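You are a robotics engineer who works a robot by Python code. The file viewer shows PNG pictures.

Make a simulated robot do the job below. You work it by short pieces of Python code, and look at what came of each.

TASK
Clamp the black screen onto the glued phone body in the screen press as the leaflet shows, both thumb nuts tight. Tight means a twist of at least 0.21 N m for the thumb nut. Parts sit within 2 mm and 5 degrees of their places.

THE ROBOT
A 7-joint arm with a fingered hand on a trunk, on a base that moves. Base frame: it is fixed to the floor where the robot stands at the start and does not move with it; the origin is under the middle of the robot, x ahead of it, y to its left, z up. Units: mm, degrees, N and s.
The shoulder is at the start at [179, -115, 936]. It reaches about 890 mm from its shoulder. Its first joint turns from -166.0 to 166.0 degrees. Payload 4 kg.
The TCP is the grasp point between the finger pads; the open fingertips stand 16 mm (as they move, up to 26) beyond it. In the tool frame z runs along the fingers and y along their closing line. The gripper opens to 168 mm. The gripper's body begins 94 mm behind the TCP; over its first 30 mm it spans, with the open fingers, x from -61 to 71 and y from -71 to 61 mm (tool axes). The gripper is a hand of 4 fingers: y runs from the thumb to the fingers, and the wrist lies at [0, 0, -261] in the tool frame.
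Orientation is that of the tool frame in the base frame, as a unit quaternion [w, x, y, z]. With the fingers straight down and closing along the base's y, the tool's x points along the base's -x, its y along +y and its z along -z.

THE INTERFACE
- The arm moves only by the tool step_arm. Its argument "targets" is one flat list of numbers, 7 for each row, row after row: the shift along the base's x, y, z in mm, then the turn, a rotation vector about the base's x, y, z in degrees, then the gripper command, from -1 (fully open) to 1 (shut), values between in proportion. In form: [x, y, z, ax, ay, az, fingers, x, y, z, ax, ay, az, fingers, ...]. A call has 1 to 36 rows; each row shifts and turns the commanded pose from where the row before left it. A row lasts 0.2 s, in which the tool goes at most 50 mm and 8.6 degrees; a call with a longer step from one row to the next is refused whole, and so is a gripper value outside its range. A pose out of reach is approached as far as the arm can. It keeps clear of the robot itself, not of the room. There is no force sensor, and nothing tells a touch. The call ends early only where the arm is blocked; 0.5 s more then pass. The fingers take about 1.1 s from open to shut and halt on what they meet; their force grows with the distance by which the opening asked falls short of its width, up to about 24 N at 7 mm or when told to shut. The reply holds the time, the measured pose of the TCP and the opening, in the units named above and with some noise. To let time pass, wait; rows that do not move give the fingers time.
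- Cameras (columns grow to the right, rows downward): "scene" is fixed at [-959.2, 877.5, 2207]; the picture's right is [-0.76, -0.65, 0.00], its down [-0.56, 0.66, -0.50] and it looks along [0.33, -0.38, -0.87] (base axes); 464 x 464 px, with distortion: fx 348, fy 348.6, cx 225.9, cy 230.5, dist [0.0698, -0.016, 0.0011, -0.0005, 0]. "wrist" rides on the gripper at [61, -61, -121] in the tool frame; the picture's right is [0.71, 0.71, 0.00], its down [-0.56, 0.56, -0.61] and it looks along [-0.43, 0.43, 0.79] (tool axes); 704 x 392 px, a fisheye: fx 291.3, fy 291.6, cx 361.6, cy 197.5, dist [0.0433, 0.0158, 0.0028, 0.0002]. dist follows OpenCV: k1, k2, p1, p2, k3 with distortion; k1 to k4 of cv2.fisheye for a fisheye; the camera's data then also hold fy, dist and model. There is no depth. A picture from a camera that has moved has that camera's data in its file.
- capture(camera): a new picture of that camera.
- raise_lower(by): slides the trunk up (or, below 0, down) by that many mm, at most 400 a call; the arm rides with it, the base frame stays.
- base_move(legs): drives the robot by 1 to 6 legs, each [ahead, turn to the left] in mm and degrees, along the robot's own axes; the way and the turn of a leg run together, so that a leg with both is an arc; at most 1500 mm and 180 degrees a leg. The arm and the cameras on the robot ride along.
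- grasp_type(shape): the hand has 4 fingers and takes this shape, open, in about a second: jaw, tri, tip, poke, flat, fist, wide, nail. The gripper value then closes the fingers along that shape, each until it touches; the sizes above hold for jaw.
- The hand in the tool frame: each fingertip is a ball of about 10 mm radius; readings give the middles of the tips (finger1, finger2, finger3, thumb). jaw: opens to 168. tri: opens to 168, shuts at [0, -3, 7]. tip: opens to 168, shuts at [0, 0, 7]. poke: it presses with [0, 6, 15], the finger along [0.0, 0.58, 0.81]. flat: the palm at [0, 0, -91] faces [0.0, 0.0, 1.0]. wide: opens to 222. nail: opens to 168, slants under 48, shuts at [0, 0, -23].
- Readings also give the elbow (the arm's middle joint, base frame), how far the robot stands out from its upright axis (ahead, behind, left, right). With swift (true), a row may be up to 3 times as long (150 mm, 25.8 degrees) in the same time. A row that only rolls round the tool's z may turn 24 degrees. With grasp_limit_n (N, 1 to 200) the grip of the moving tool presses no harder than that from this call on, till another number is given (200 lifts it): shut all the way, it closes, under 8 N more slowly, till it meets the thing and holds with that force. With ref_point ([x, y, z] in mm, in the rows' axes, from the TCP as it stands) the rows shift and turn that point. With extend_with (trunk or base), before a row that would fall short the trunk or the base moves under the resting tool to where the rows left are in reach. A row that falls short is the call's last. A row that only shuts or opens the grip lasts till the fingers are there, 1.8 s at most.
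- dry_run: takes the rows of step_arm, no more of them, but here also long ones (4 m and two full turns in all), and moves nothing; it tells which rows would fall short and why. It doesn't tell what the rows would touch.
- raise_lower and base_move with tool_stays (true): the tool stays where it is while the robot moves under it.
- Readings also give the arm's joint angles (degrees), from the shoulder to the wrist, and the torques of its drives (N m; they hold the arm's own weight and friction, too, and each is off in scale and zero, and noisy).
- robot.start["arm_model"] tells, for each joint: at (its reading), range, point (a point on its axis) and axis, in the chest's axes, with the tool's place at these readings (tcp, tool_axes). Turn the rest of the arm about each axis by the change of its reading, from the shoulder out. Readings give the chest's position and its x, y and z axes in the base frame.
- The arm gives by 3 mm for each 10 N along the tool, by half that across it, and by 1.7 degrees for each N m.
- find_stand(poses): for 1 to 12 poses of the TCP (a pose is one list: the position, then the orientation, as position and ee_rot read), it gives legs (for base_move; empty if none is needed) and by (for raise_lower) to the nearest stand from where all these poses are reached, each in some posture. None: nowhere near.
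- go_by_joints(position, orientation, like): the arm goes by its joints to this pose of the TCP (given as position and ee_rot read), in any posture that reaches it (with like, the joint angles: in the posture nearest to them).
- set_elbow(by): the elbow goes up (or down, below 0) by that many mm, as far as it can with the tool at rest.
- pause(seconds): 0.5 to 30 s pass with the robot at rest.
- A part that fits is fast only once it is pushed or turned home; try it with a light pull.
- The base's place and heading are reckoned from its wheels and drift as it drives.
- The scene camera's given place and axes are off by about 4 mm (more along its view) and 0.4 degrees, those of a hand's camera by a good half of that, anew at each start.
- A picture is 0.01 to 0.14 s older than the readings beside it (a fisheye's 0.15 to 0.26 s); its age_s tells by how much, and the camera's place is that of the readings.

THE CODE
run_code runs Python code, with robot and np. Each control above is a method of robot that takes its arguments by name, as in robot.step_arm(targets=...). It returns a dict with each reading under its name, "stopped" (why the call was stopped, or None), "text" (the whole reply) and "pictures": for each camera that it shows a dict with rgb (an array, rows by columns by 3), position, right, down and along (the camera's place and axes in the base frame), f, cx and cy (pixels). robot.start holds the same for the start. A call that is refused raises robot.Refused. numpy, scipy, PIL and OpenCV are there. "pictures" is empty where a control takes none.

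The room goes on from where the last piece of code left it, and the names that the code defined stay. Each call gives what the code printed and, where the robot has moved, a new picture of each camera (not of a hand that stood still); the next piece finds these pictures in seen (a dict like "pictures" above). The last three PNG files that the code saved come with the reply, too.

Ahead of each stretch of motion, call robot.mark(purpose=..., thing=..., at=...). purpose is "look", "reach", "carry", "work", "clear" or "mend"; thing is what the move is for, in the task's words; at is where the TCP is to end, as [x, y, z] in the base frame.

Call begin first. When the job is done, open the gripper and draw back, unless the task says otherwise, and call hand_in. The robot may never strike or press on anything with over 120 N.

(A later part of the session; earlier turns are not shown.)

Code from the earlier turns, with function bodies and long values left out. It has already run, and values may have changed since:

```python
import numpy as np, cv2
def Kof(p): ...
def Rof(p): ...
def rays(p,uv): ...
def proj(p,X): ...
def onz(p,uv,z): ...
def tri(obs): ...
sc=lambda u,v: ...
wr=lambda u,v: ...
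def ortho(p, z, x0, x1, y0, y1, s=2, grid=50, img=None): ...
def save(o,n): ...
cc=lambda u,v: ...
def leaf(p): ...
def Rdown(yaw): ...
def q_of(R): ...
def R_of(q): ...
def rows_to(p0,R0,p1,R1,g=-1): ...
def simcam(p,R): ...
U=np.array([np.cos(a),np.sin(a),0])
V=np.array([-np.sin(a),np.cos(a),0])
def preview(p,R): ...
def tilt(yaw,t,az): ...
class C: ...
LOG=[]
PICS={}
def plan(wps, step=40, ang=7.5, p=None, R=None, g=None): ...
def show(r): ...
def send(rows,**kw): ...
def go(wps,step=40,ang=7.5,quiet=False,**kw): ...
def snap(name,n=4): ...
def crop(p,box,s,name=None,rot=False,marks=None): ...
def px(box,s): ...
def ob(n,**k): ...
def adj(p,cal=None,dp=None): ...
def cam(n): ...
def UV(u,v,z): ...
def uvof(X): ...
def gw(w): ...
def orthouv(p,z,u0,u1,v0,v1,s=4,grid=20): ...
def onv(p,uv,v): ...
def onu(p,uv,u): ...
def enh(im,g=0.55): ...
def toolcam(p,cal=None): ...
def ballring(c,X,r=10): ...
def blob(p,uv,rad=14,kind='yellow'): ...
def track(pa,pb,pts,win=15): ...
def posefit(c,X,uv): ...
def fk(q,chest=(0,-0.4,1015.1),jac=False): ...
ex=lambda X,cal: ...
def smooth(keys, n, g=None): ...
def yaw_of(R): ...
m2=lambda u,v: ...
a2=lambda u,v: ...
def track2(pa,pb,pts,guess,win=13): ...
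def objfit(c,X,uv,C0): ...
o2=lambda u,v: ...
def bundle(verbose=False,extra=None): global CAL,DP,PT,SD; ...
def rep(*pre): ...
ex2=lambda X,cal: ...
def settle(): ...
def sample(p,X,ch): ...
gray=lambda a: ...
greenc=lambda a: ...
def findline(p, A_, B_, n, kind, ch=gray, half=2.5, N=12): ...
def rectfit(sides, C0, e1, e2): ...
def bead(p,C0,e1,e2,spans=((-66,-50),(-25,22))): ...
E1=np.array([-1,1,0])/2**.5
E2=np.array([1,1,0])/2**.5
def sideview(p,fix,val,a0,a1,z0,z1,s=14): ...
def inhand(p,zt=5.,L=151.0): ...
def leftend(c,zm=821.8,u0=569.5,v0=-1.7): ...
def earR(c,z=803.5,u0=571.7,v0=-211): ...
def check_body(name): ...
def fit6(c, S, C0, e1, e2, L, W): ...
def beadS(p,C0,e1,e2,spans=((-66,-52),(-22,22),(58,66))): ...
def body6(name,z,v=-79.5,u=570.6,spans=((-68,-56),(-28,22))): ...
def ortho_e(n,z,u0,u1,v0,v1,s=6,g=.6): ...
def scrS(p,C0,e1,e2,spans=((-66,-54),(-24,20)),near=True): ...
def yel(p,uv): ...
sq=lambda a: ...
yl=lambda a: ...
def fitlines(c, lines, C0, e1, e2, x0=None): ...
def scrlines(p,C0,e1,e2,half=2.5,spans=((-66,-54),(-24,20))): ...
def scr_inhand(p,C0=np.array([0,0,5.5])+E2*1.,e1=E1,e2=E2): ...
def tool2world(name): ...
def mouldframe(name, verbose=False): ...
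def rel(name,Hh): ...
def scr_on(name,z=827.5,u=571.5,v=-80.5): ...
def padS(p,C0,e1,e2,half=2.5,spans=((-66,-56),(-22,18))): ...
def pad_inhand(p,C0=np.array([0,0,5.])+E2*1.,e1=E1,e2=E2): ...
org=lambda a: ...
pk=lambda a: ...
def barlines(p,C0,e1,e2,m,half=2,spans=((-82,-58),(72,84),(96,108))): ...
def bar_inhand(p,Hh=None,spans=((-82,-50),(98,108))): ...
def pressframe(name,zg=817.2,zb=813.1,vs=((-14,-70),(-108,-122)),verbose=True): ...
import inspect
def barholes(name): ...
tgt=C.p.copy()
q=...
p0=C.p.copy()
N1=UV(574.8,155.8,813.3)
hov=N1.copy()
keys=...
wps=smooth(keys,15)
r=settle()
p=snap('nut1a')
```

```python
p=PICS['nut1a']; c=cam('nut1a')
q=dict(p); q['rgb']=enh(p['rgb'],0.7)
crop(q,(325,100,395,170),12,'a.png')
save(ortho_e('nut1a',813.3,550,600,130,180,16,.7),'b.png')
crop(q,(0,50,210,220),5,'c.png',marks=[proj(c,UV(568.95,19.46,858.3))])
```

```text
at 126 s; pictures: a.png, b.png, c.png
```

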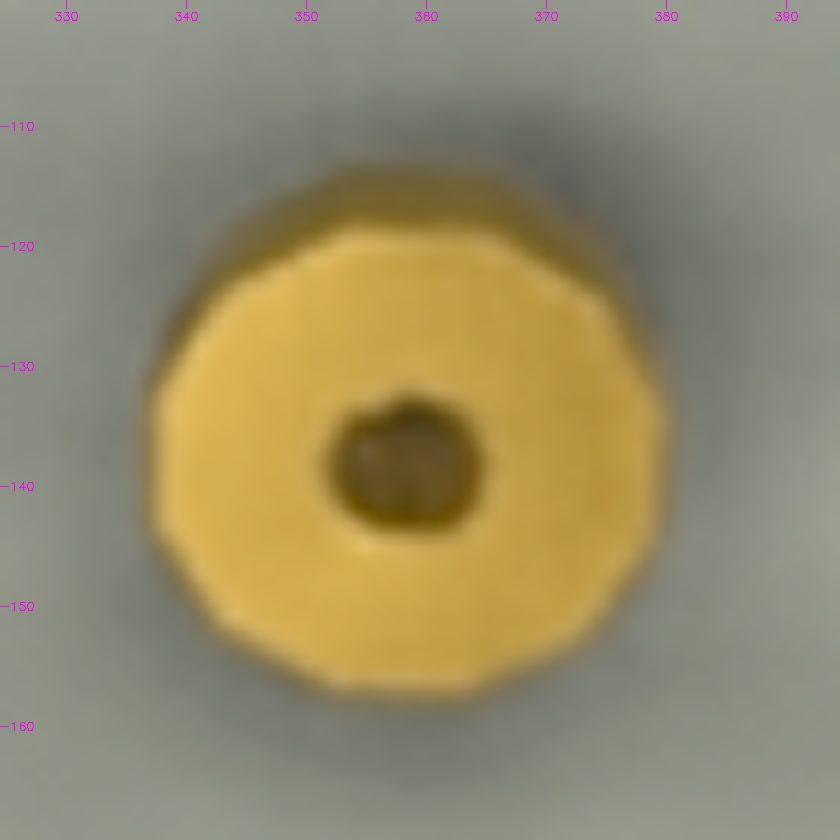

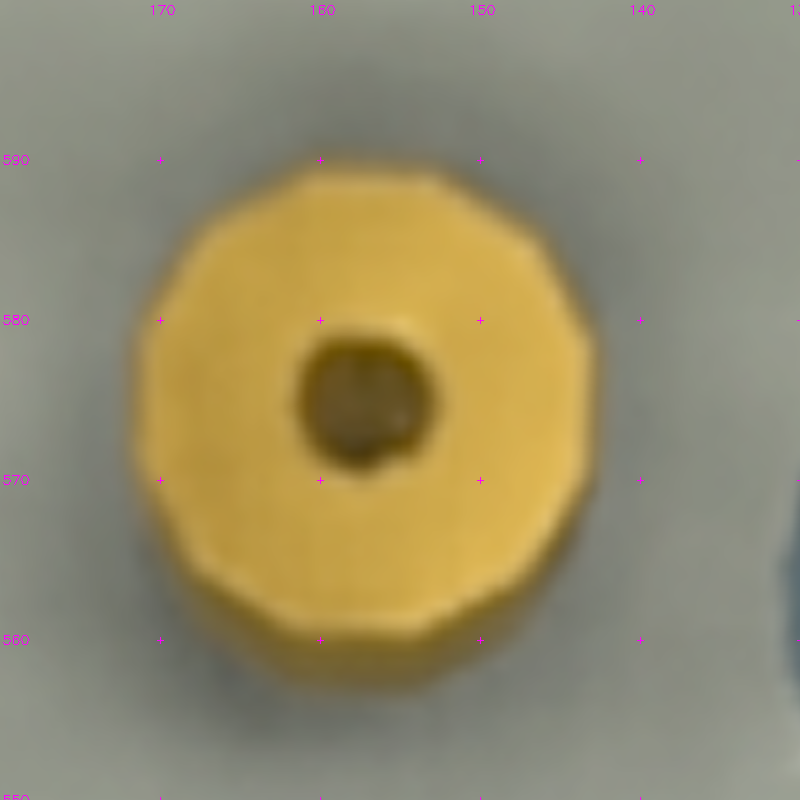

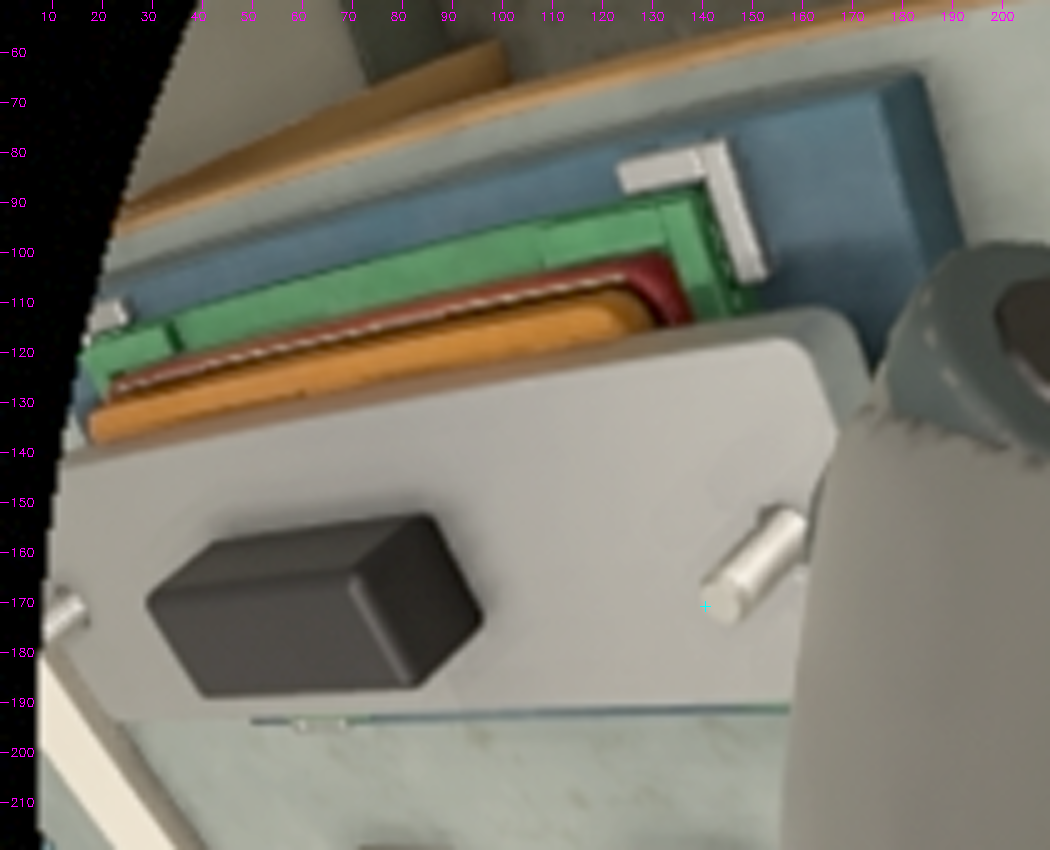

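```python
from scipy import ndimage as ni
from scipy.optimize import least_squares
def samp(c,X,f):
    q=proj(c,X); im=f(c['rgb'].astype(float))
    return ni.map_coordinates(im,[q[:,1],q[:,0]],order=3,mode='nearest')
def nutfit(c,X0,ex=None,ey=None,af=14.5,use=None,verbose=True,rr=3.0):
    # top face outline on the plane through X0 (normal ex x ey)
    ex=U if ex is None else ex; ey=V if ey is None else ey
    X0=np.array(X0,float); im=c['rgb'].astype(float)[...,0]
    for it in range(2):
        pts=[]
        for a in np.radians(np.arange(0,360,3)):
            if use is not None and not use(np.degrees(a)): continue
            d=np.cos(a)*ex+np.sin(a)*ey; rs=np.arange(af-rr,af+rr,0.05)
            q=proj(c,X0+rs[:,None]*d); s=ni.map_coordinates(im,[q[:,1],q[:,0]],order=3,mode='nearest')
            g=ni.gaussian_filter1d(s,5,order=1); i=g.argmin()
            if 3<i<len(rs)-4: pts.append(rs[i]*np.array([np.cos(a),np.sin(a)]))
        pts=np.array(pts)
        def res(x):
            d=pts-x[:2]; a=np.arctan2(d[:,1],d[:,0])-x[3]; a=(a+np.pi/12)%(np.pi/6)-np.pi/12
            return np.hypot(*d.T)*np.cos(a)-x[2]
        best=min((least_squares(res,[0,0,af,np.radians(t)],loss='soft_l1',f_scale=.15) for t in (0,10,20)),key=lambda s:s.cost)
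        x=best.x; X0=X0+x[0]*ex+x[1]*ey
    ang=(np.degrees(x[3])+15)%30-15
    if verbose: print('centre',X0.round(2),'uv',uvof(X0).round(2),'across flats %.2f'%(2*x[2]),'flat normal %.1f'%ang,'rms %.2f n %d'%(np.std(best.fun),len(pts)))
    return X0,2*x[2],ang
c=cam('nut1a'); print(uvof(c['position']))
for z in (809,811,813.3):
    X,af,ang=nutfit(c,UV(575+(813.3-z)*.49,157,z))
    # near bottom edge
    us=np.arange(-22,-13,0.05); s=samp(c,X+us[:,None]*U,lambda a:(a[...,0]+a[...,1])/2-a[...,2]); g=ni.gaussian_filter1d(s,5,order=1)
    m=us<-16.5; ub=us[m][g[m].argmax()]
    cp=uvof(c['position']); xu=uvof(X)[0]
    zb=cp[2]-(cp[2]-z)*((xu-af/2)-cp[0])/((xu+ub)-cp[0])
    print('  z',z,'bottom edge',round(ub,2),'-> bottom z',round(zb,2),'thickness',round(z-zb,2))
```

```text
[487.24 159.18 989.6 ]
centre [509.06 313.67 809.  ] uv [576.91 157.18 809.  ] across flats 28.99 flat normal -1.9 rms 0.15 n 120
  z 809 bottom edge -18.3 -> bottom z 799.37 thickness 9.63
centre [508.1  313.41 811.  ] uv [575.92 157.2  811.  ] across flats 28.67 flat normal -1.9 rms 0.15 n 120
  z 811 bottom edge -18.1 -> bottom z 801.47 thickness 9.53
centre [506.99 313.11 813.3 ] uv [574.77 157.23 813.3 ] across flats 28.30 flat normal -1.9 rms 0.14 n 120
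  z 813.3 bottom edge -17.85 -> bottom z 803.94 thickness 9.36
at 126 s; pictures: none, as the robot has not moved
```

```python
print(LOG[-1].keys())
print(LOG[-1]['text'])
last=None
for r in LOG:
    try:
        tips=np.array([r[k] for k in('finger1','finger2','finger3','thumb')]) if 'finger1' in r else None
    except Exception as e: tips=None
    if tips is None: continue
```

```text
dict_keys(['stopped', 'text', 'time', 'position', 'ee_rot', 'width', 'shape', 'fingertips', 'joint angles', 'joint torques', 'elbow', 'trunk travel left (down, up)', 'robot x, y, heading', 'stands out', 'chest position', 'chest axes', 'pictures'])
time: 125.6
position: [507.2, 310.2, 868.9]
ee_rot: [0.0, 0.247, 0.969, 0.001]
width: 62.7
shape: jaw
fingertips: [[40.6, 0.3, 6.2], [0.4, 39.7, 6.8], [-39.2, -0.2, 6.2], [0.6, -41.4, 6.3]]
joint angles: [-30.7, -6.0, 18.6, 103.9, 0.0, 57.5, -24.7]
joint torques: [0.0, 0.52, -13.47, -7.96, -0.01, -0.08, -0.02]
elbow: [297.1, 157.6, 1254.6]
trunk travel left (down, up): [-500.0, 90.0]
robot x, y, heading: [0.6, 1.4, 0.2]
stands out: [586.0, 255.0, 390.0, 267.0]
chest position: [0.4, 0.6, 1015.2]
chest axes: [[1.0, 0.0, -0.0001], [0.0, 1.0, -0.0002], [0.0001, 0.0002, 1.0]]
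at 126 s; pictures: none, as the robot has not moved
```

```python
last=None
for r in LOG:
    if 'fingertips' not in r: continue
    t=np.array(r['fingertips']); row=(round(r['width']/3),round(t[:,2].mean()))
    if row!=last: print(r['time'],r['shape'],'w',r['width'],'r %.1f'%np.hypot(t[:,0],t[:,1]).mean(),'tz',t[:,2],'z',r['position'][2],'tau3',r['joint torques'][2])
    last=row
```

```text
2.7 jaw w 167.8 r 93.1 tz [7.3 7.1 7.2 6.6] z 1035.3 tau3 -6.53
5.9 jaw w 140.8 r 76.1 tz [8.1 7.4 7.3 8.2] z 868.1 tau3 -19.16
7.4 jaw w 148.5 r 83.3 tz [6.7 7.4 7.6 7.1] z 824.7 tau3 -20.03
8.7 jaw w 113.5 r 67.0 tz [7.3 7.6 7.  6.6] z 826.9 tau3 -16.47
10.1 jaw w 147.7 r 84.1 tz [6.  7.6 6.7 7.3] z 825.7 tau3 -19.97
13.1 jaw w 123.8 r 71.7 tz [7.4 7.  7.4 7. ] z 817.9 tau3 -19.86
21.1 jaw w 146.3 r 81.9 tz [7.2 6.1 7.1 7.3] z 829.5 tau3 -12.35
22.1 jaw w 128.2 r 72.8 tz [7.3 6.6 6.8 7.6] z 829.5 tau3 -12.86
23.7 jaw w 140.7 r 79.8 tz [6.7 7.4 6.9 6.4] z 830.3 tau3 -13.04
27.7 jaw w 125.1 r 71.6 tz [6.9 6.3 7.3 7. ] z 848.0 tau3 -19.51
29.2 jaw w 121.4 r 70.0 tz [7.4 7.  6.6 6.9] z 820.1 tau3 -19.71
30.2 jaw w 105.9 r 62.4 tz [6.7 7.3 6.6 7.4] z 820.2 tau3 -19.93
31.6 jaw w 116.2 r 66.6 tz [6.4 6.6 7.3 6.4] z 823.4 tau3 -19.53
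32.7 jaw w 104.5 r 62.6 tz [6.4 6.8 8.  6.5] z 823.1 tau3 -19.27
34.0 jaw w 98.1 r 58.8 tz [6.2 5.3 6.1 5.9] z 853.7 tau3 -19.1
36.1 jaw w 116.2 r 67.9 tz [6.4 6.5 5.6 6. ] z 821.0 tau3 -19.22
37.5 jaw w 102.6 r 61.5 tz [6.9 7.2 7.  5.6] z 820.4 tau3 -19.93
47.9 jaw w 121.5 r 70.2 tz [6.5 6.9 6.8 6.7] z 835.4 tau3 -12.77
48.4 jaw w 121.9 r 70.2 tz [6.5 6.9 6.8 6.7] z 835.4 tau3 -12.99
49.2 jaw w 107.8 r 63.6 tz [6.9 7.6 7.3 7.2] z 835.7 tau3 -12.88
51.7 jaw w 115.9 r 67.2 tz [7.4 7.2 6.9 7.5] z 834.9 tau3 -11.89
59.0 jaw w 102.7 r 61.0 tz [7.  6.6 6.5 7.1] z 816.2 tau3 -17.19
59.9 jaw w 97.4 r 58.2 tz [7.1 6.7 6.  6. ] z 825.3 tau3 -19.3
70.9 jaw w 115.4 r 67.7 tz [7.2 6.4 5.3 5.8] z 837.0 tau3 -12.9
72.7 jaw w 92.6 r 55.2 tz [7.6 6.7 5.6 6.2] z 839.4 tau3 -11.27
73.8 jaw w 109.6 r 64.3 tz [6.9 7.4 6.6 7.4] z 852.9 tau3 -12.29
78.3 jaw w 114.0 r 66.3 tz [6.9 7.  6.8 6. ] z 838.9 tau3 -19.84
81.1 jaw w 94.0 r 56.9 tz [6.8 7.2 7.3 5.4] z 819.9 tau3 -20.17
87.5 jaw w 94.1 r 56.9 tz [6.8 5.9 7.3 5.4] z 842.8 tau3 -12.79
92.5 jaw w 112.3 r 65.8 tz [6.3 7.3 7.  6.9] z 838.5 tau3 -12.52
93.0 jaw w 112.8 r 65.8 tz [6.3 7.3 7.  6.9] z 838.5 tau3 -12.78
94.0 jaw w 101.8 r 59.9 tz [7.1 6.7 7.3 7.1] z 839.0 tau3 -12.32
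95.0 jaw w 98.7 r 59.0 tz [6.8 7.4 6.9 7. ] z 839.7 tau3 -12.15
96.7 jaw w 121.0 r 70.2 tz [6.8 7.  6.6 5.6] z 839.4 tau3 -12.56
101.6 jaw w 60.7 r 40.0 tz [6.7 7.8 7.8 6.4] z 870.1 tau3 -18.84
104.6 jaw w 43.8 r 24.4 tz [3.9 3.9 3.7 4.1] z 837.5 tau3 -20.05
111.7 jaw w 42.7 r 24.2 tz [3.9 3.9 3.7 3.9] z 890.5 tau3 -13.76
120.6 jaw w 63.3 r 40.2 tz [6.1 5.8 6.2 6.3] z 859.1 tau3 -12.74
at 126 s; pictures: none, as the robot has not moved
```

```python
X,af,ang=nutfit(cam('nut1a'),UV(576.2,157,810.4))
R,t=tool2world('nut1a'); G=R@(0.95*E2)+t
print('grip centre',uvof(G),'cmd',uvof(C.p))
tgt=X.copy(); tgt[:2]=C.p[:2]+(X-G)[:2]; tgt[2]=816.0
print(uvof(tgt))
robot.mark(purpose='reach',thing='first thumb nut',at=[float(x) for x in tgt])
a=tgt+[0,0,22]; b=tgt+[0,0,5]
r=go([(a,Rdown(-15.5),gw(48),16,7),(b,None,gw(44),9),(tgt,None,None,2.5)])
r=settle(); show(r)
p=snap('nut1b')
X2,af2,ang2=nutfit(cam('nut1b'),X,use=lambda a: True)
```

```text
centre [508.39 313.49 810.4 ] uv [576.21 157.19 810.4 ] across flats 28.77 flat normal -1.9 rms 0.15 n 120
grip centre [573.52 157.3  868.49] cmd [574.8 155.8 868. ]
[577.49 155.69 816.  ]
t 127.1 pos [510.6, 310.0, 818.6] cmd [510.04 312.41 816.  ] dRot [ 0.02  0.11 -0.13] w 43.9 stopped None
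  tips [[31.4, -0.2, 6.7], [-0.4, 31.2, 6.7], [-30.7, -0.8, 6.2], [0.2, -30.8, 7.2]] 
  q [-28.6, -8.7, 24.9, 106.0, 0.0, 49.2, -37.1] tau [0.04, 0.39, -14.38, -6.57, 0.02, -0.2, 0.0] chest [0.2, 0.5, 1015.2]
t 127.6 pos [510.7, 310.0, 818.6] cmd [510.04 312.41 816.  ] dRot [ 0.    0.   -0.13] w 43.7 stopped None
  tips [[31.4, -0.2, 6.7], [-0.4, 31.2, 6.7], [-30.7, -0.8, 6.2], [0.2, -30.8, 7.2]] 
  q [-28.6, -8.7, 24.8, 106.0, 0.0, 49.2, -37.1] tau [-0.16, 0.65, -14.16, -7.27, 0.04, -0.12, -0.01] chest [0.3, 0.5, 1015.2]
centre [512.   312.78 810.4 ] uv [579.48 155.5  810.4 ] across flats 29.74 flat normal -1.2 rms 0.57 n 120
at 128 s; pictures: scene, wrist
```

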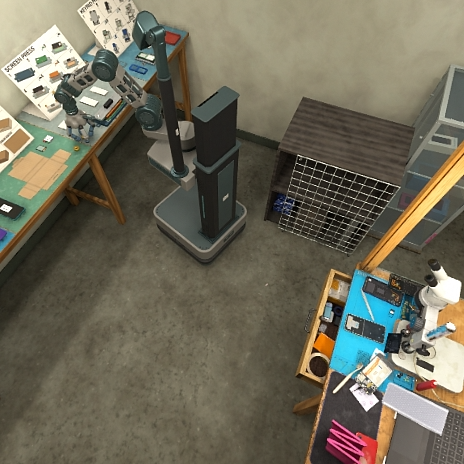

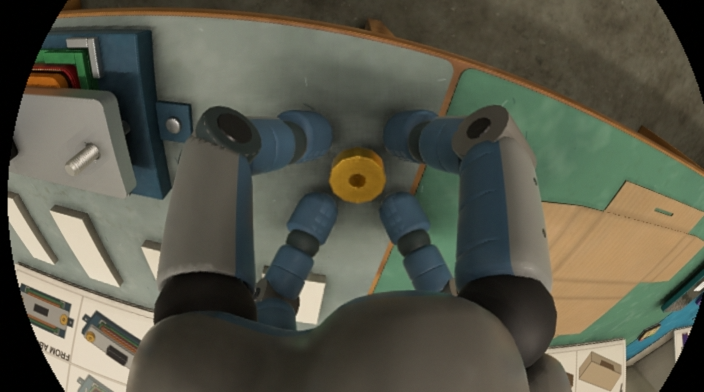

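```python
p=PICS['nut1b']; q=dict(p); q['rgb']=enh(p['rgb'],0.7)
ct=toolcam(p)
def ring(X,r,ex,ey,n=12,a0=0): 
    a=np.radians(a0+15+np.arange(n+1)*360/n); return X+r*(np.cos(a)[:,None]*ex+np.sin(a)[:,None]*ey)
ex,ey=np.array([1.,0,0]),np.array([0,1.,0])
for z in (4,6,8,10):
    h=blob(p,(357,180),12,'dark')
    d=rays(ct,np.array([h]))[0]; X0=ct['position']+d*(z-ct['position'][2])/d[2]
    Xt,af,ang=nutfit(ct,X0,ex,ey,rr=1.8,verbose=False); print(z,X0.round(2),Xt.round(2),'along %.2f across %.2f'%(Xt@E1,Xt@E2),round(af,2),round(ang,1))
crop(q,(300,110,420,230),8,'a.png')
crop(q,(0,20,210,220),5,'c.png',marks=[proj(cam('nut1b'),UV(568.95,19.46,858.3))])
print(E1,E2)
```

```text
4 [0.49 0.41 4.  ] [0.39 0.57 4.  ] along 0.13 across 0.68 28.99 -1.0
6 [-0.51  1.35  6.  ] [-0.62  1.52  6.  ] along 1.51 across 0.64 29.45 -0.9
8 [-1.5  2.3  8. ] [-1.61  2.47  8.  ] along 2.88 across 0.61 29.91 -0.9
10 [-2.5   3.25 10.  ] [-2.61  3.42 10.  ] along 4.26 across 0.57 30.36 -1.0
[-0.71  0.71  0.  ] [0.71 0.71 0.  ]
at 128 s; pictures: a.png, c.png
```

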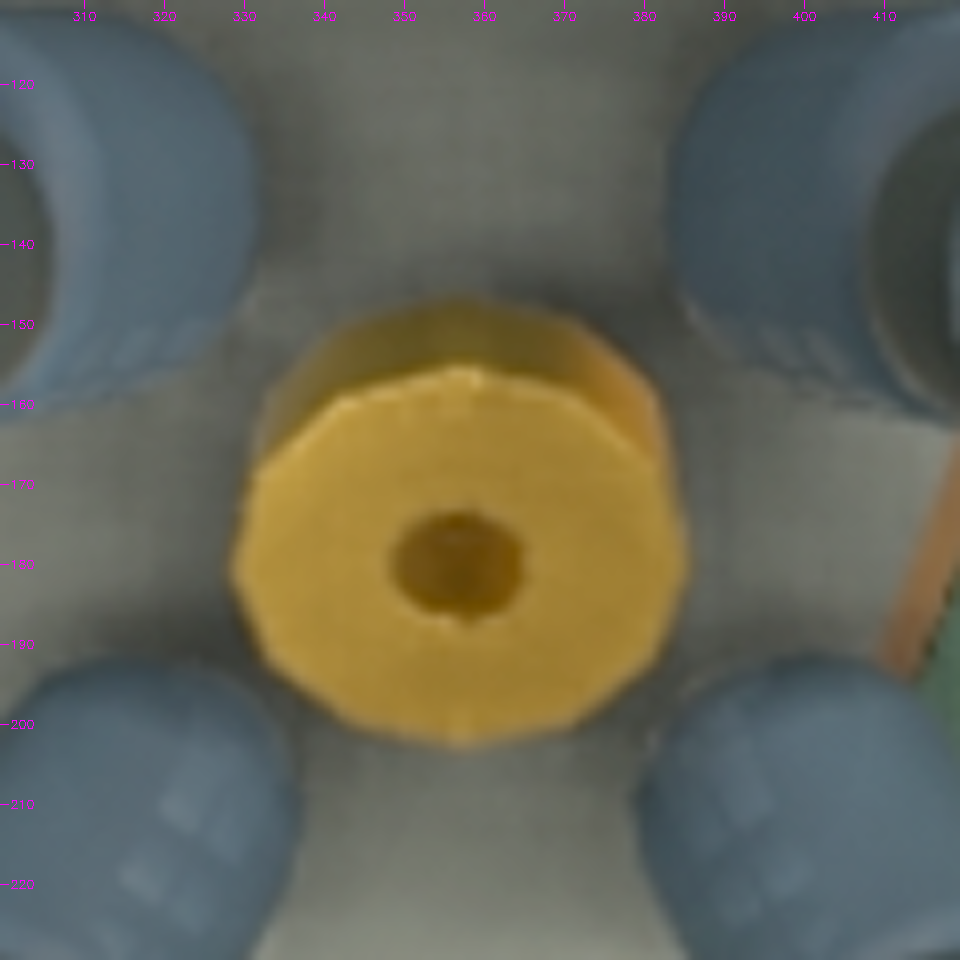

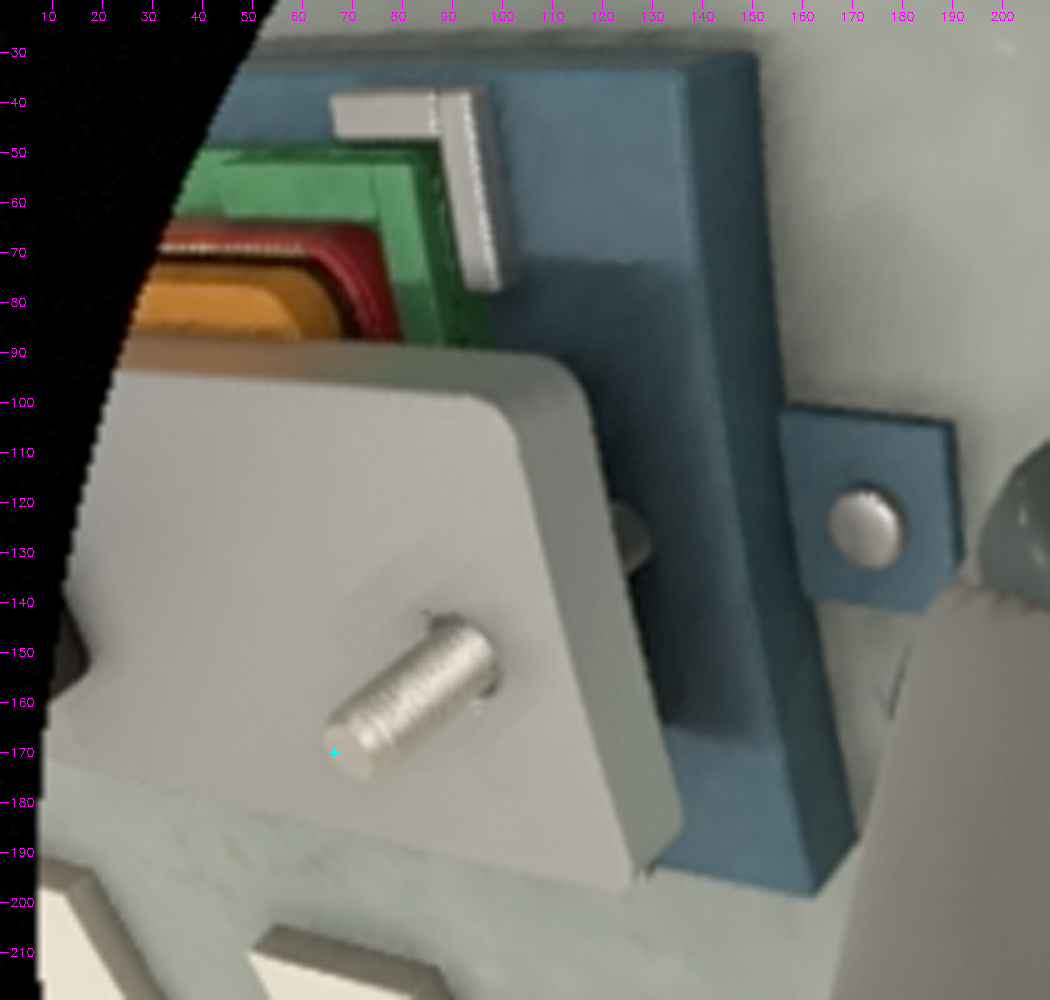

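```python
r=go([(None,None,gw(20))],grasp_limit_n=12)
r=settle(); show(r)
p=snap('nut1c')
def nut_inhand(name,af0=28.95,g=(357,180),draw=True):
    p=PICS[name]; ct=toolcam(p); ex,ey=np.array([1.,0,0]),np.array([0,1.,0])
    h=blob(p,g,12,'dark'); d=rays(ct,np.array([h]))[0]; out=[]
    for z in (3,7):
        X0=ct['position']+d*(z-ct['position'][2])/d[2]
        Xt,af,ang=nutfit(ct,X0,ex,ey,rr=1.8,verbose=False); out.append((Xt,af,ang))
    f=(af0-out[0][1])/(out[1][1]-out[0][1]); Xt=out[0][0]+f*(out[1][0]-out[0][0])
    print(name,'hole px',np.round(h,2),'nut top',Xt.round(2),'along %.2f across %.2f ang %.1f'%(Xt@E1,Xt@E2,out[0][2]))
    return Xt
nut_inhand('nut1c')
q=dict(p); q['rgb']=enh(p['rgb'],0.7); crop(q,(300,110,420,230),8,'a.png')
```

```text
t 128.8 pos [511.1, 311.3, 816.7] cmd [510.04 312.41 816.  ] dRot [ 0.    0.   -0.13] w 34.8 stopped None
  tips [[20.0, 0.1, 4.0], [0.6, 19.8, 4.6], [-21.6, 0.0, 3.7], [0.0, -21.5, 3.8]] 
  q [-28.6, -8.7, 24.9, 106.0, 0.0, 49.1, -37.1] tau [0.08, 0.46, -14.54, -7.02, 0.03, -0.11, -0.04] chest [0.4, 0.6, 1015.2]
t 129.3 pos [511.1, 311.3, 816.7] cmd [510.04 312.41 816.  ] dRot [ 0.    0.   -0.13] w 34.5 stopped None
  tips [[20.0, 0.1, 4.0], [0.6, 19.8, 4.6], [-21.6, 0.0, 3.7], [0.0, -21.5, 3.8]] 
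  q [-28.6, -8.7, 24.9, 106.0, 0.0, 49.1, -37.1] tau [0.0, 0.49, -14.52, -7.45, 0.01, -0.07, -0.02] chest [0.4, 0.6, 1015.2]
nut1c hole px [356.22 180.12] nut top [-3.39  3.14 10.13] along 4.62 across -0.17 ang -13.7
at 129 s; pictures: scene, wrist, a.png
```

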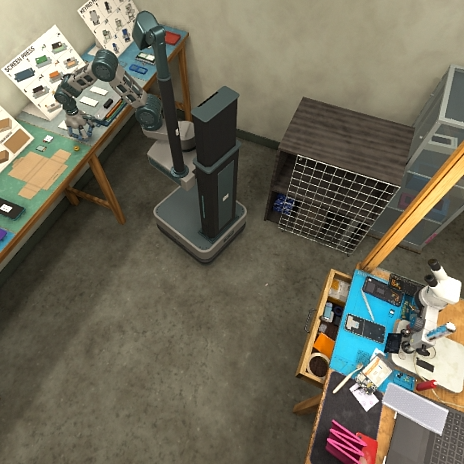

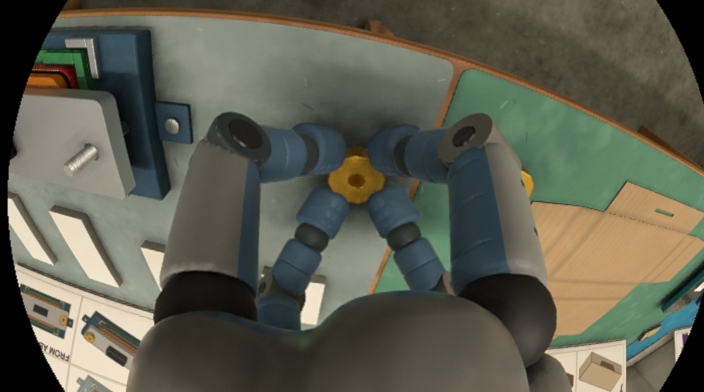

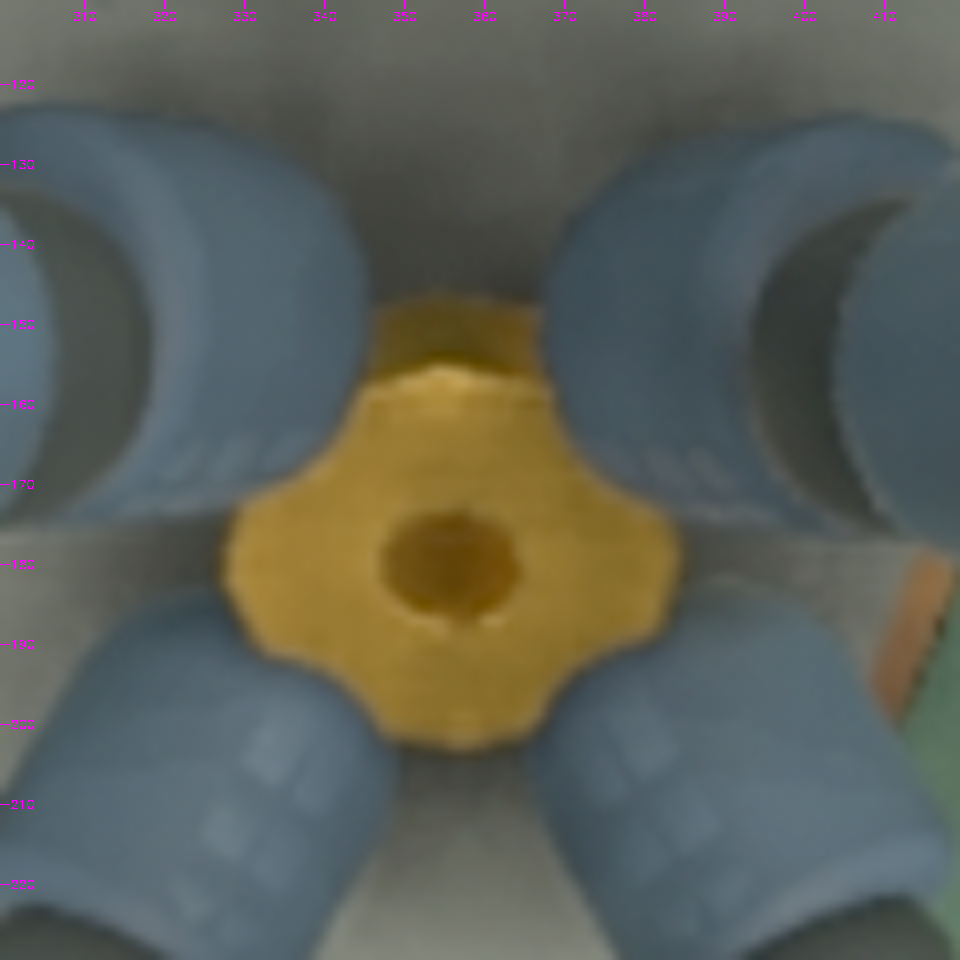

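```python
SL=UV(568.95,19.46,858.3)
robot.mark(purpose='carry',thing='first thumb nut',at=[float(SL[0]),float(SL[1]),872.0])
r=go([(C.p+[0,0,4],None,None,2),(C.p+[0,0,14],None,None,5)])
r=settle(); show(r)
p=snap('nut1d'); print(blob(p,(357,180),12,'dark'))
q=dict(p); q['rgb']=enh(p['rgb'],0.7); crop(q,(300,110,420,230),8,'a.png')
```

```text
t 130.4 pos [510.1, 309.9, 831.4] cmd [510.04 312.41 830.  ] dRot [ 0.    0.   -0.13] w 34.2 stopped None
  tips [[20.0, 0.1, 4.0], [0.6, 19.8, 4.6], [-21.6, 0.0, 3.7], [0.0, -21.5, 3.8]] 
  q [-28.5, -8.8, 23.1, 105.5, 0.0, 51.4, -37.1] tau [0.17, 0.35, -13.74, -8.0, 0.02, -0.01, 0.0] chest [0.3, 0.5, 1015.2]
t 130.9 pos [510.3, 310.0, 831.2] cmd [510.04 312.41 830.  ] dRot [ 0.    0.   -0.13] w 34.2 stopped None
  tips [[20.0, 0.1, 4.0], [0.6, 19.8, 4.6], [-21.6, 0.0, 3.7], [0.0, -21.5, 3.8]] 
  q [-28.5, -8.7, 23.2, 105.5, 0.0, 51.4, -37.1] tau [0.01, 0.54, -14.37, -7.79, 0.02, -0.05, -0.01] chest [0.4, 0.6, 1015.2]
(np.float64(355.9415859354612), np.float64(179.99125493308054))
at 131 s; pictures: scene, wrist, a.png
```

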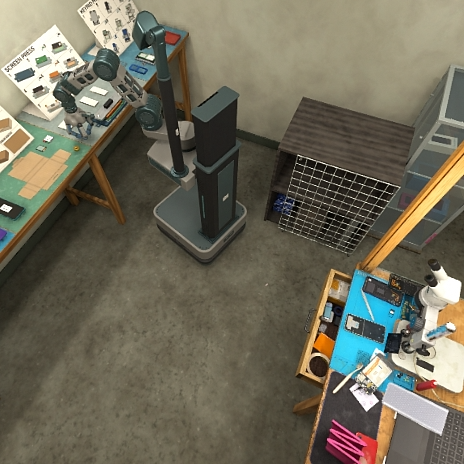

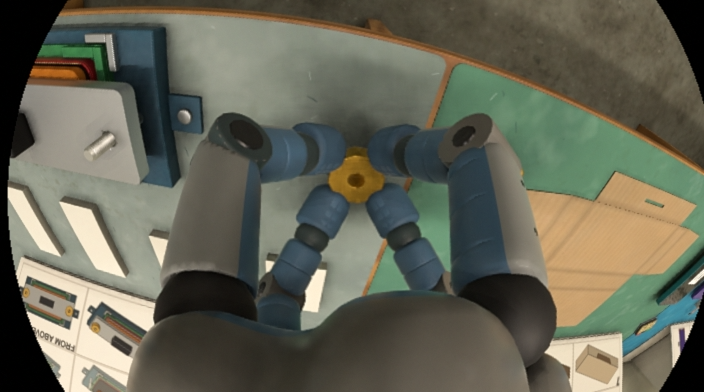

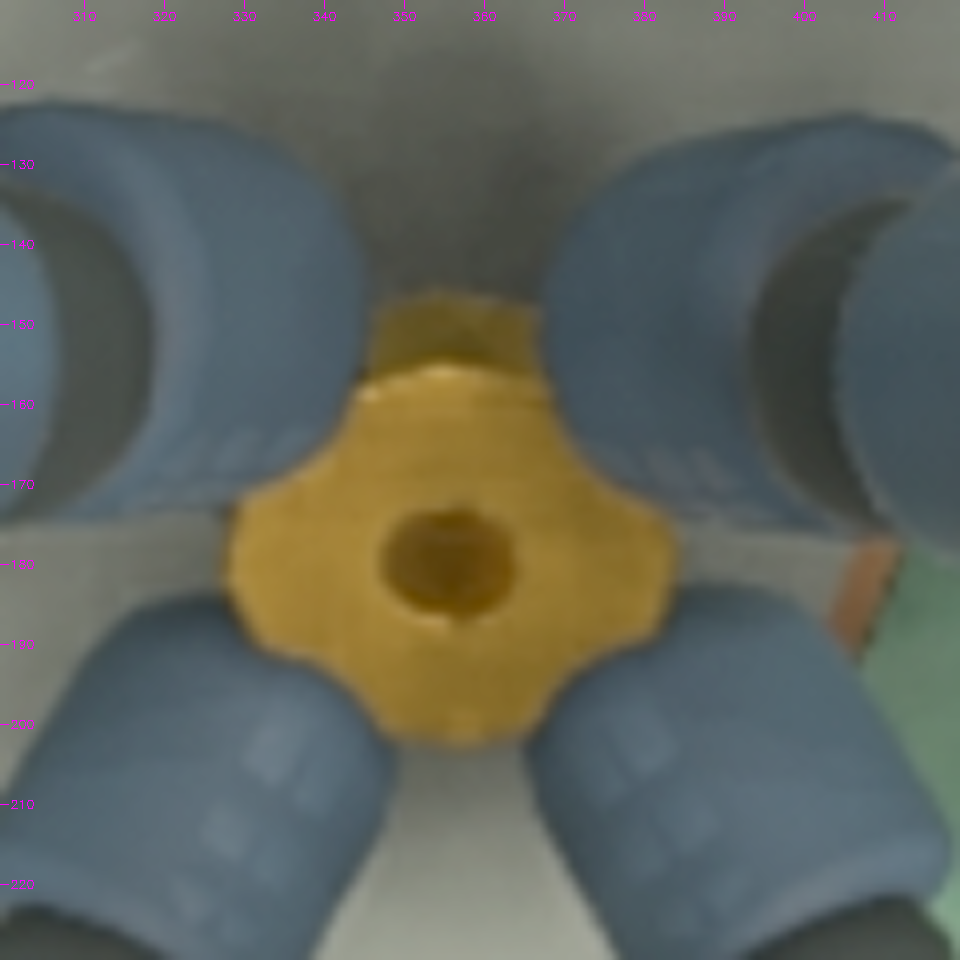

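```python
p0=C.p.copy(); hov=UV(569.2,19.5,906)
keys=[(0,p0,-15.5),(0.25,UV(576,140,875),8),(0.5,UV(573,95,903),35),(0.78,UV(570,38,910),66),(1,hov,86)]
wps=smooth(keys,13)
print([ (np.round(uvof(w[0]),0).tolist(),round(float(yaw_of(w[1])),1)) for w in wps])
r=go(wps)
r=settle(); show(r)
p=snap('nut1e'); print(blob(p,(357,180),12,'dark'))
q=dict(p); q['rgb']=enh(p['rgb'],0.8); crop(q,(290,80,430,220),7,'a.png',marks=[proj(cam('nut1e'),SL)])
```

```text
[([577.0, 154.0, 846.0], -8.6), ([577.0, 148.0, 860.0], -1.4), ([576.0, 142.0, 872.0], 6.1), ([575.0, 133.0, 883.0], 14.0), ([574.0, 119.0, 893.0], 22.3), ([573.0, 103.0, 901.0], 30.8), ([573.0, 87.0, 905.0], 39.3), ([572.0, 70.0, 907.0], 48.0), ([571.0, 53.0, 909.0], 56.7), ([570.0, 39.0, 910.0], 64.9), ([570.0, 31.0, 910.0], 72.4), ([569.0, 24.0, 908.0], 79.4), ([569.0, 19.0, 906.0], 86.0)]
t 134.4 pos [540.1, 177.9, 907.3] cmd [540.54 179.42 906.  ] dRot [ 0.01  0.16 -0.05] w 34.2 stopped None
  tips [[20.0, 0.1, 4.0], [0.6, 19.8, 4.6], [-21.6, 0.0, 3.7], [0.0, -21.5, 3.8]] 
  q [-2.3, -26.3, 11.3, 105.7, 0.0, 63.1, -147.2] tau [-0.04, 0.49, -12.54, -8.48, -0.03, -0.14, 0.04] chest [0.3, 0.5, 1015.2]
t 134.9 pos [540.3, 178.0, 906.9] cmd [540.54 179.42 906.  ] dRot [ 0.01  0.16 -0.05] w 34.2 stopped None
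  tips [[20.0, 0.1, 4.0], [0.6, 19.8, 4.6], [-21.6, 0.0, 3.7], [0.0, -21.5, 3.8]] 
  q [-2.3, -26.3, 11.3, 105.7, 0.0, 63.1, -147.3] tau [-0.01, 0.59, -12.31, -8.63, 0.07, -0.12, 0.03] chest [0.4, 0.5, 1015.2]
(np.float64(355.6701175348846), np.float64(180.08550036366748))
at 135 s; pictures: scene, wrist, a.png
```

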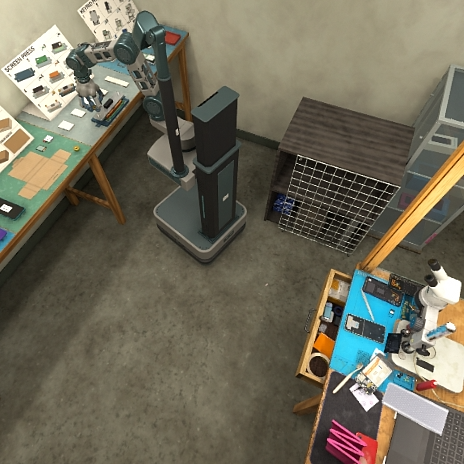

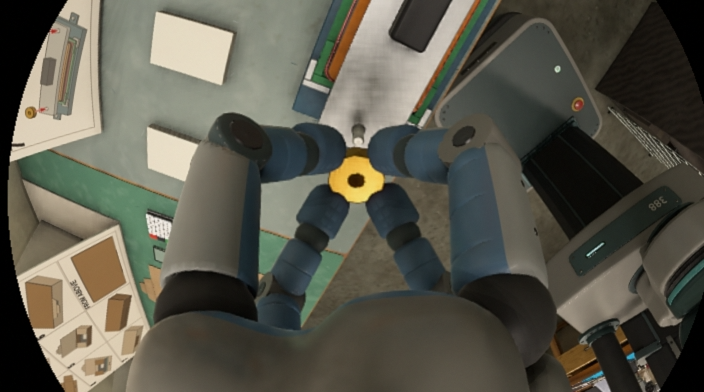

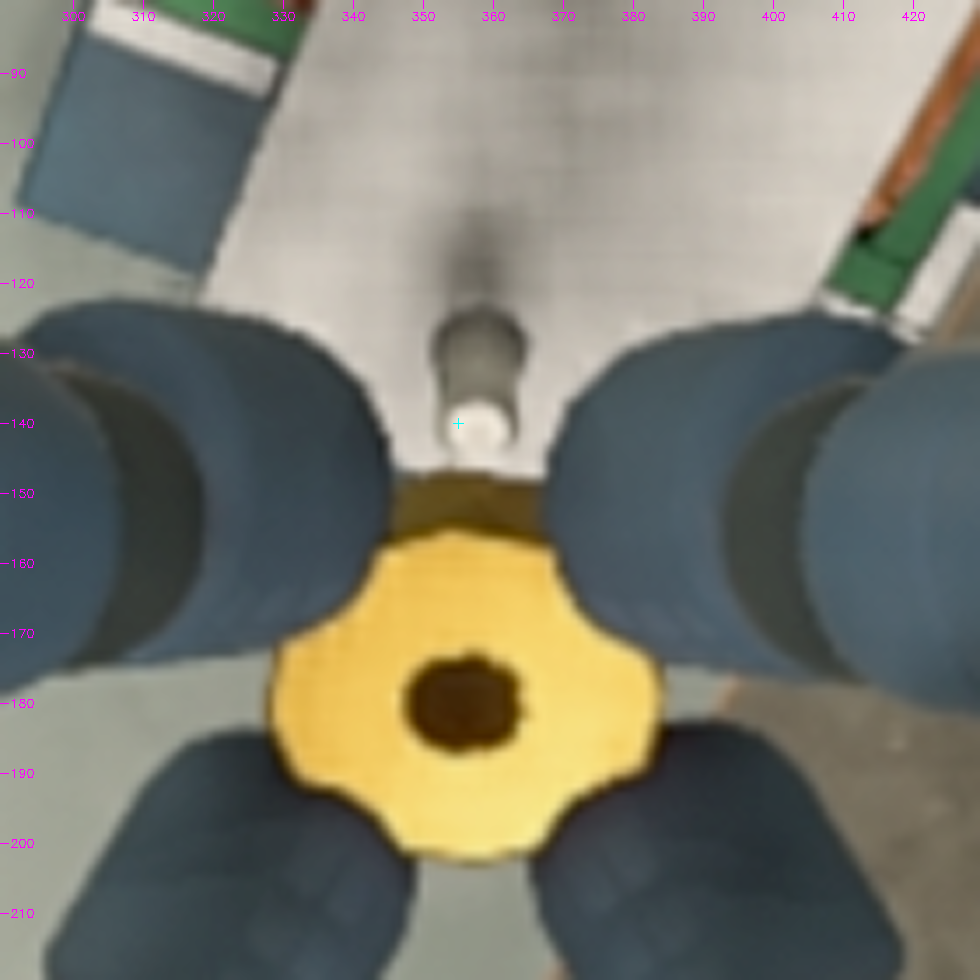

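```python
def at_toolz(p,pxl,z):
    ct=toolcam(p); d=rays(ct,np.array([pxl],float))[0]; return ct['position']+d*(z-ct['position'][2])/d[2]
ac=lambda X:(round(float(X@E1),2),round(float(X@E2),2),round(float(X[2]),2))
# protrusion from bar9
p=PICS['bar9']; H=at_toolz(p,(359.2,272.5),20.5); print('hole',ac(H))
for z in (0,1,2,3,4): print(z,ac(at_toolz(p,(359.2,287.3),z)))
p=PICS['nut1e']
t=blob(p,(358,141),5,'bright'); print('tip px',t)
for z in (47,48,49,50): print('tip',ac(at_toolz(p,(357.75,140.9),z)),'base',ac(at_toolz(p,(357.9,129.9),z+18)))
for z in (4,5,6,7): print('nut',ac(at_toolz(p,(355.7,180.1),z)))
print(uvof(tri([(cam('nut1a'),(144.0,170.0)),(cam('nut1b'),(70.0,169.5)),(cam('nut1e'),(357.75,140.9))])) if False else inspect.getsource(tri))
crop(p,(343,118,373,150),28,'a.png')
crop(PICS['nut1b'],(55,135,110,185),18,'b.png')
```

```text
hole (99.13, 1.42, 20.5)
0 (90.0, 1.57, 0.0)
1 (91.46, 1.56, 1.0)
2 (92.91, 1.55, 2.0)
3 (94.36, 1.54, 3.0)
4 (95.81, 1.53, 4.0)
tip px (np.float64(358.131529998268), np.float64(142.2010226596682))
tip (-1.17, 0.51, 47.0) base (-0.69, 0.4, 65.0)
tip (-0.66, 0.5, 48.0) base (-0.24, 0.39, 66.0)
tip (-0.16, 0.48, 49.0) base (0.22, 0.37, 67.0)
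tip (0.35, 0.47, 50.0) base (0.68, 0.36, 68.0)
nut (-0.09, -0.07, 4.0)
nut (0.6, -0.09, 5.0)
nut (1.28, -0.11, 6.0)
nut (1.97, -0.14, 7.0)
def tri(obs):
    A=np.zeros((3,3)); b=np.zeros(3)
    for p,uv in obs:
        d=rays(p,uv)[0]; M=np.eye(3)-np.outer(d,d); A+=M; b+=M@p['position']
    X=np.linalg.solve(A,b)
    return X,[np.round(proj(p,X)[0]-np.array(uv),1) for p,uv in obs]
at 135 s; pictures: a.png, b.png
```

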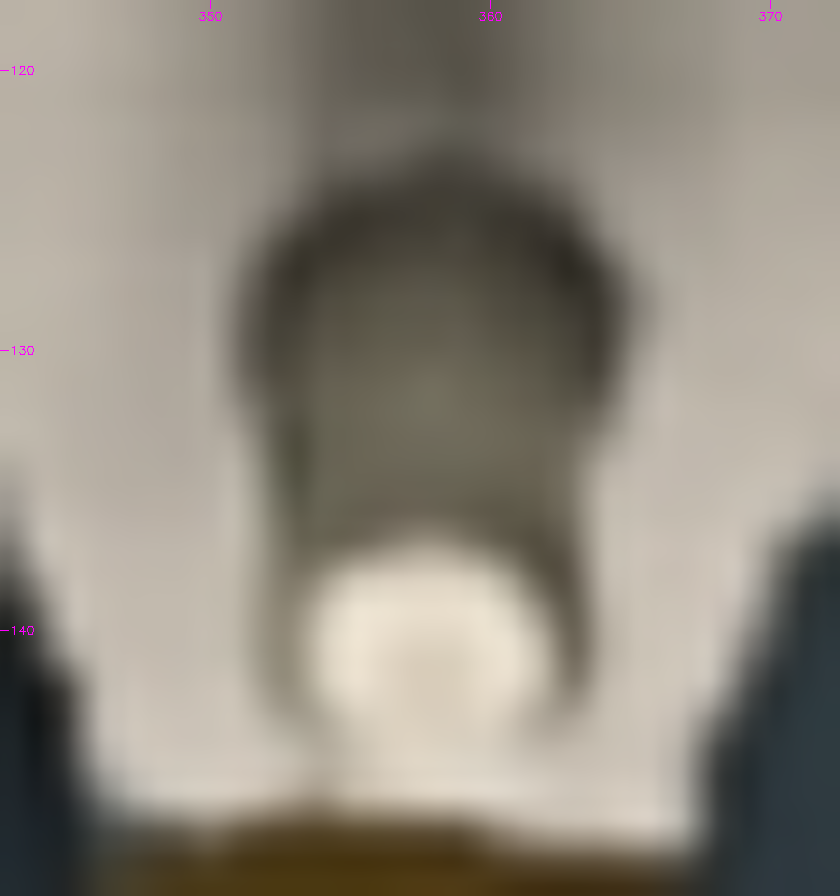

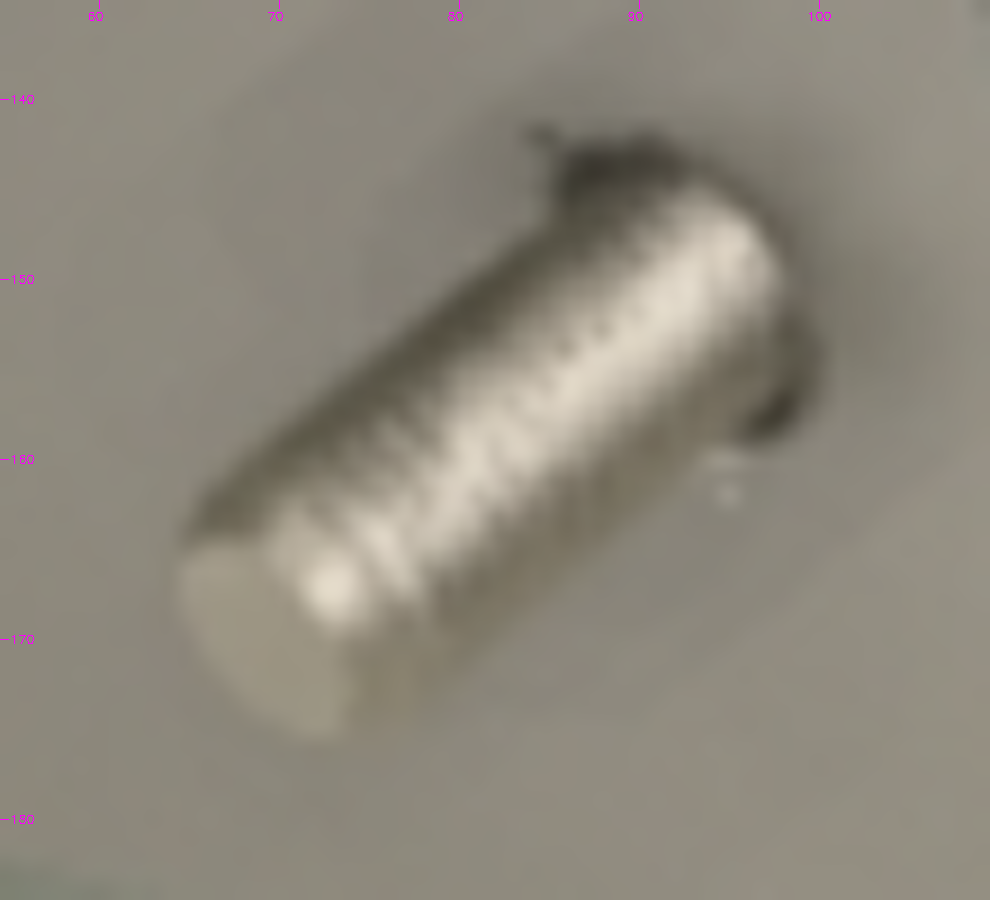

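```python
X,e=tri([(cam('nut1a'),(143.6,170.3)),(cam('nut1b'),(69.2,170.0)),(cam('nut1e'),(357.85,141.1))]); print('tip',uvof(X),e)
X,e=tri([(cam('nut1a'),(156.6,156.0)),(cam('nut1b'),(92.3,150.7)),(cam('nut1e'),(357.8,129.7))]); print('foot',uvof(X),e)
c=cam('nut1b')
for v in (18.5,19.5,20.5):
    print(v,'tip',uvof(onv(c,np.array([(69.2,170.0)]),v)).round(1),'foot',uvof(onv(c,np.array([(92.3,150.7)]),v)).round(1))
c=cam('nut1e')
for z in (856,857,858): print(z,uvof(onz(c,np.array([(357.85,141.1)]),z)).round(2))
for z in (839,840,841,842): print(z,uvof(onz(c,np.array([(357.8,129.7)]),z)).round(2))
R,t=tool2world('nut1e'); print('tcp',uvof(t),'nut',uvof(R@at_toolz(PICS['nut1e'],(355.7,180.1),5.5)+t))
```

```text
tip [568.31  20.69 857.62] [array([-1.3, -1. ]), array([-0.5, -1.7]), array([-2.7,  0.3])]
foot [568.37  20.34 840.48] [array([-0.9, -0.5]), array([-0.5, -1.7]), array([-2.1,  0.3])]
18.5 tip [[ 552.6 -143.4  856.2]] foot [[ 552.5 -143.3  839. ]]
19.5 tip [[ 552.3 -142.2  856.9]] foot [[ 552.2 -142.2  839.8]]
20.5 tip [[ 551.9 -141.1  857.6]] foot [[ 551.9 -141.1  840.6]]
856 [[566.47  20.48 856.  ]]
857 [[566.67  20.01 857.  ]]
858 [[566.87  19.54 858.  ]]
839 [[566.85  20.18 839.  ]]
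840 [[567.03  19.75 840.  ]]
841 [[567.21  19.33 841.  ]]
842 [[567.39  18.9  842.  ]]
tcp [567.46  19.6  907.14] nut [567.16  20.5  901.65]
at 135 s; pictures: none, as the robot has not moved
```

```python
tgt=C.p-0.4*U-0.6*V; tgt[2]=882.5
r=go([(tgt,None,None,8)])
r=settle(); show(r)
p=snap('nut1f'); print(blob(p,(357,180),12,'dark'))
crop(p,(335,125,380,160),22,'a.png')
```

```text
t 135.9 pos [540.1, 178.3, 883.6] cmd [540.32 178.73 882.5 ] dRot [ 0.01  0.16 -0.05] w 34.2 stopped None
  tips [[20.0, 0.1, 4.0], [0.6, 19.8, 4.6], [-21.6, 0.0, 3.7], [0.0, -21.5, 3.8]] 
  q [-2.0, -26.7, 13.3, 108.0, 0.0, 58.7, -147.2] tau [0.24, 0.61, -12.55, -7.93, 0.12, -0.22, -0.08] chest [0.3, 0.5, 1015.2]
t 136.4 pos [540.2, 178.0, 883.5] cmd [540.32 178.73 882.5 ] dRot [ 0.01  0.16 -0.05] w 34.2 stopped None
  tips [[20.0, 0.1, 4.0], [0.6, 19.8, 4.6], [-21.6, 0.0, 3.7], [0.0, -21.5, 3.8]] 
  q [-1.9, -26.7, 13.3, 108.1, 0.0, 58.7, -147.2] tau [-0.07, 0.67, -12.77, -8.3, 0.06, -0.11, -0.02] chest [0.4, 0.5, 1015.2]
(np.float64(355.679718647655), np.float64(180.07184661065736))
at 136 s; pictures: scene, wrist, a.png
```

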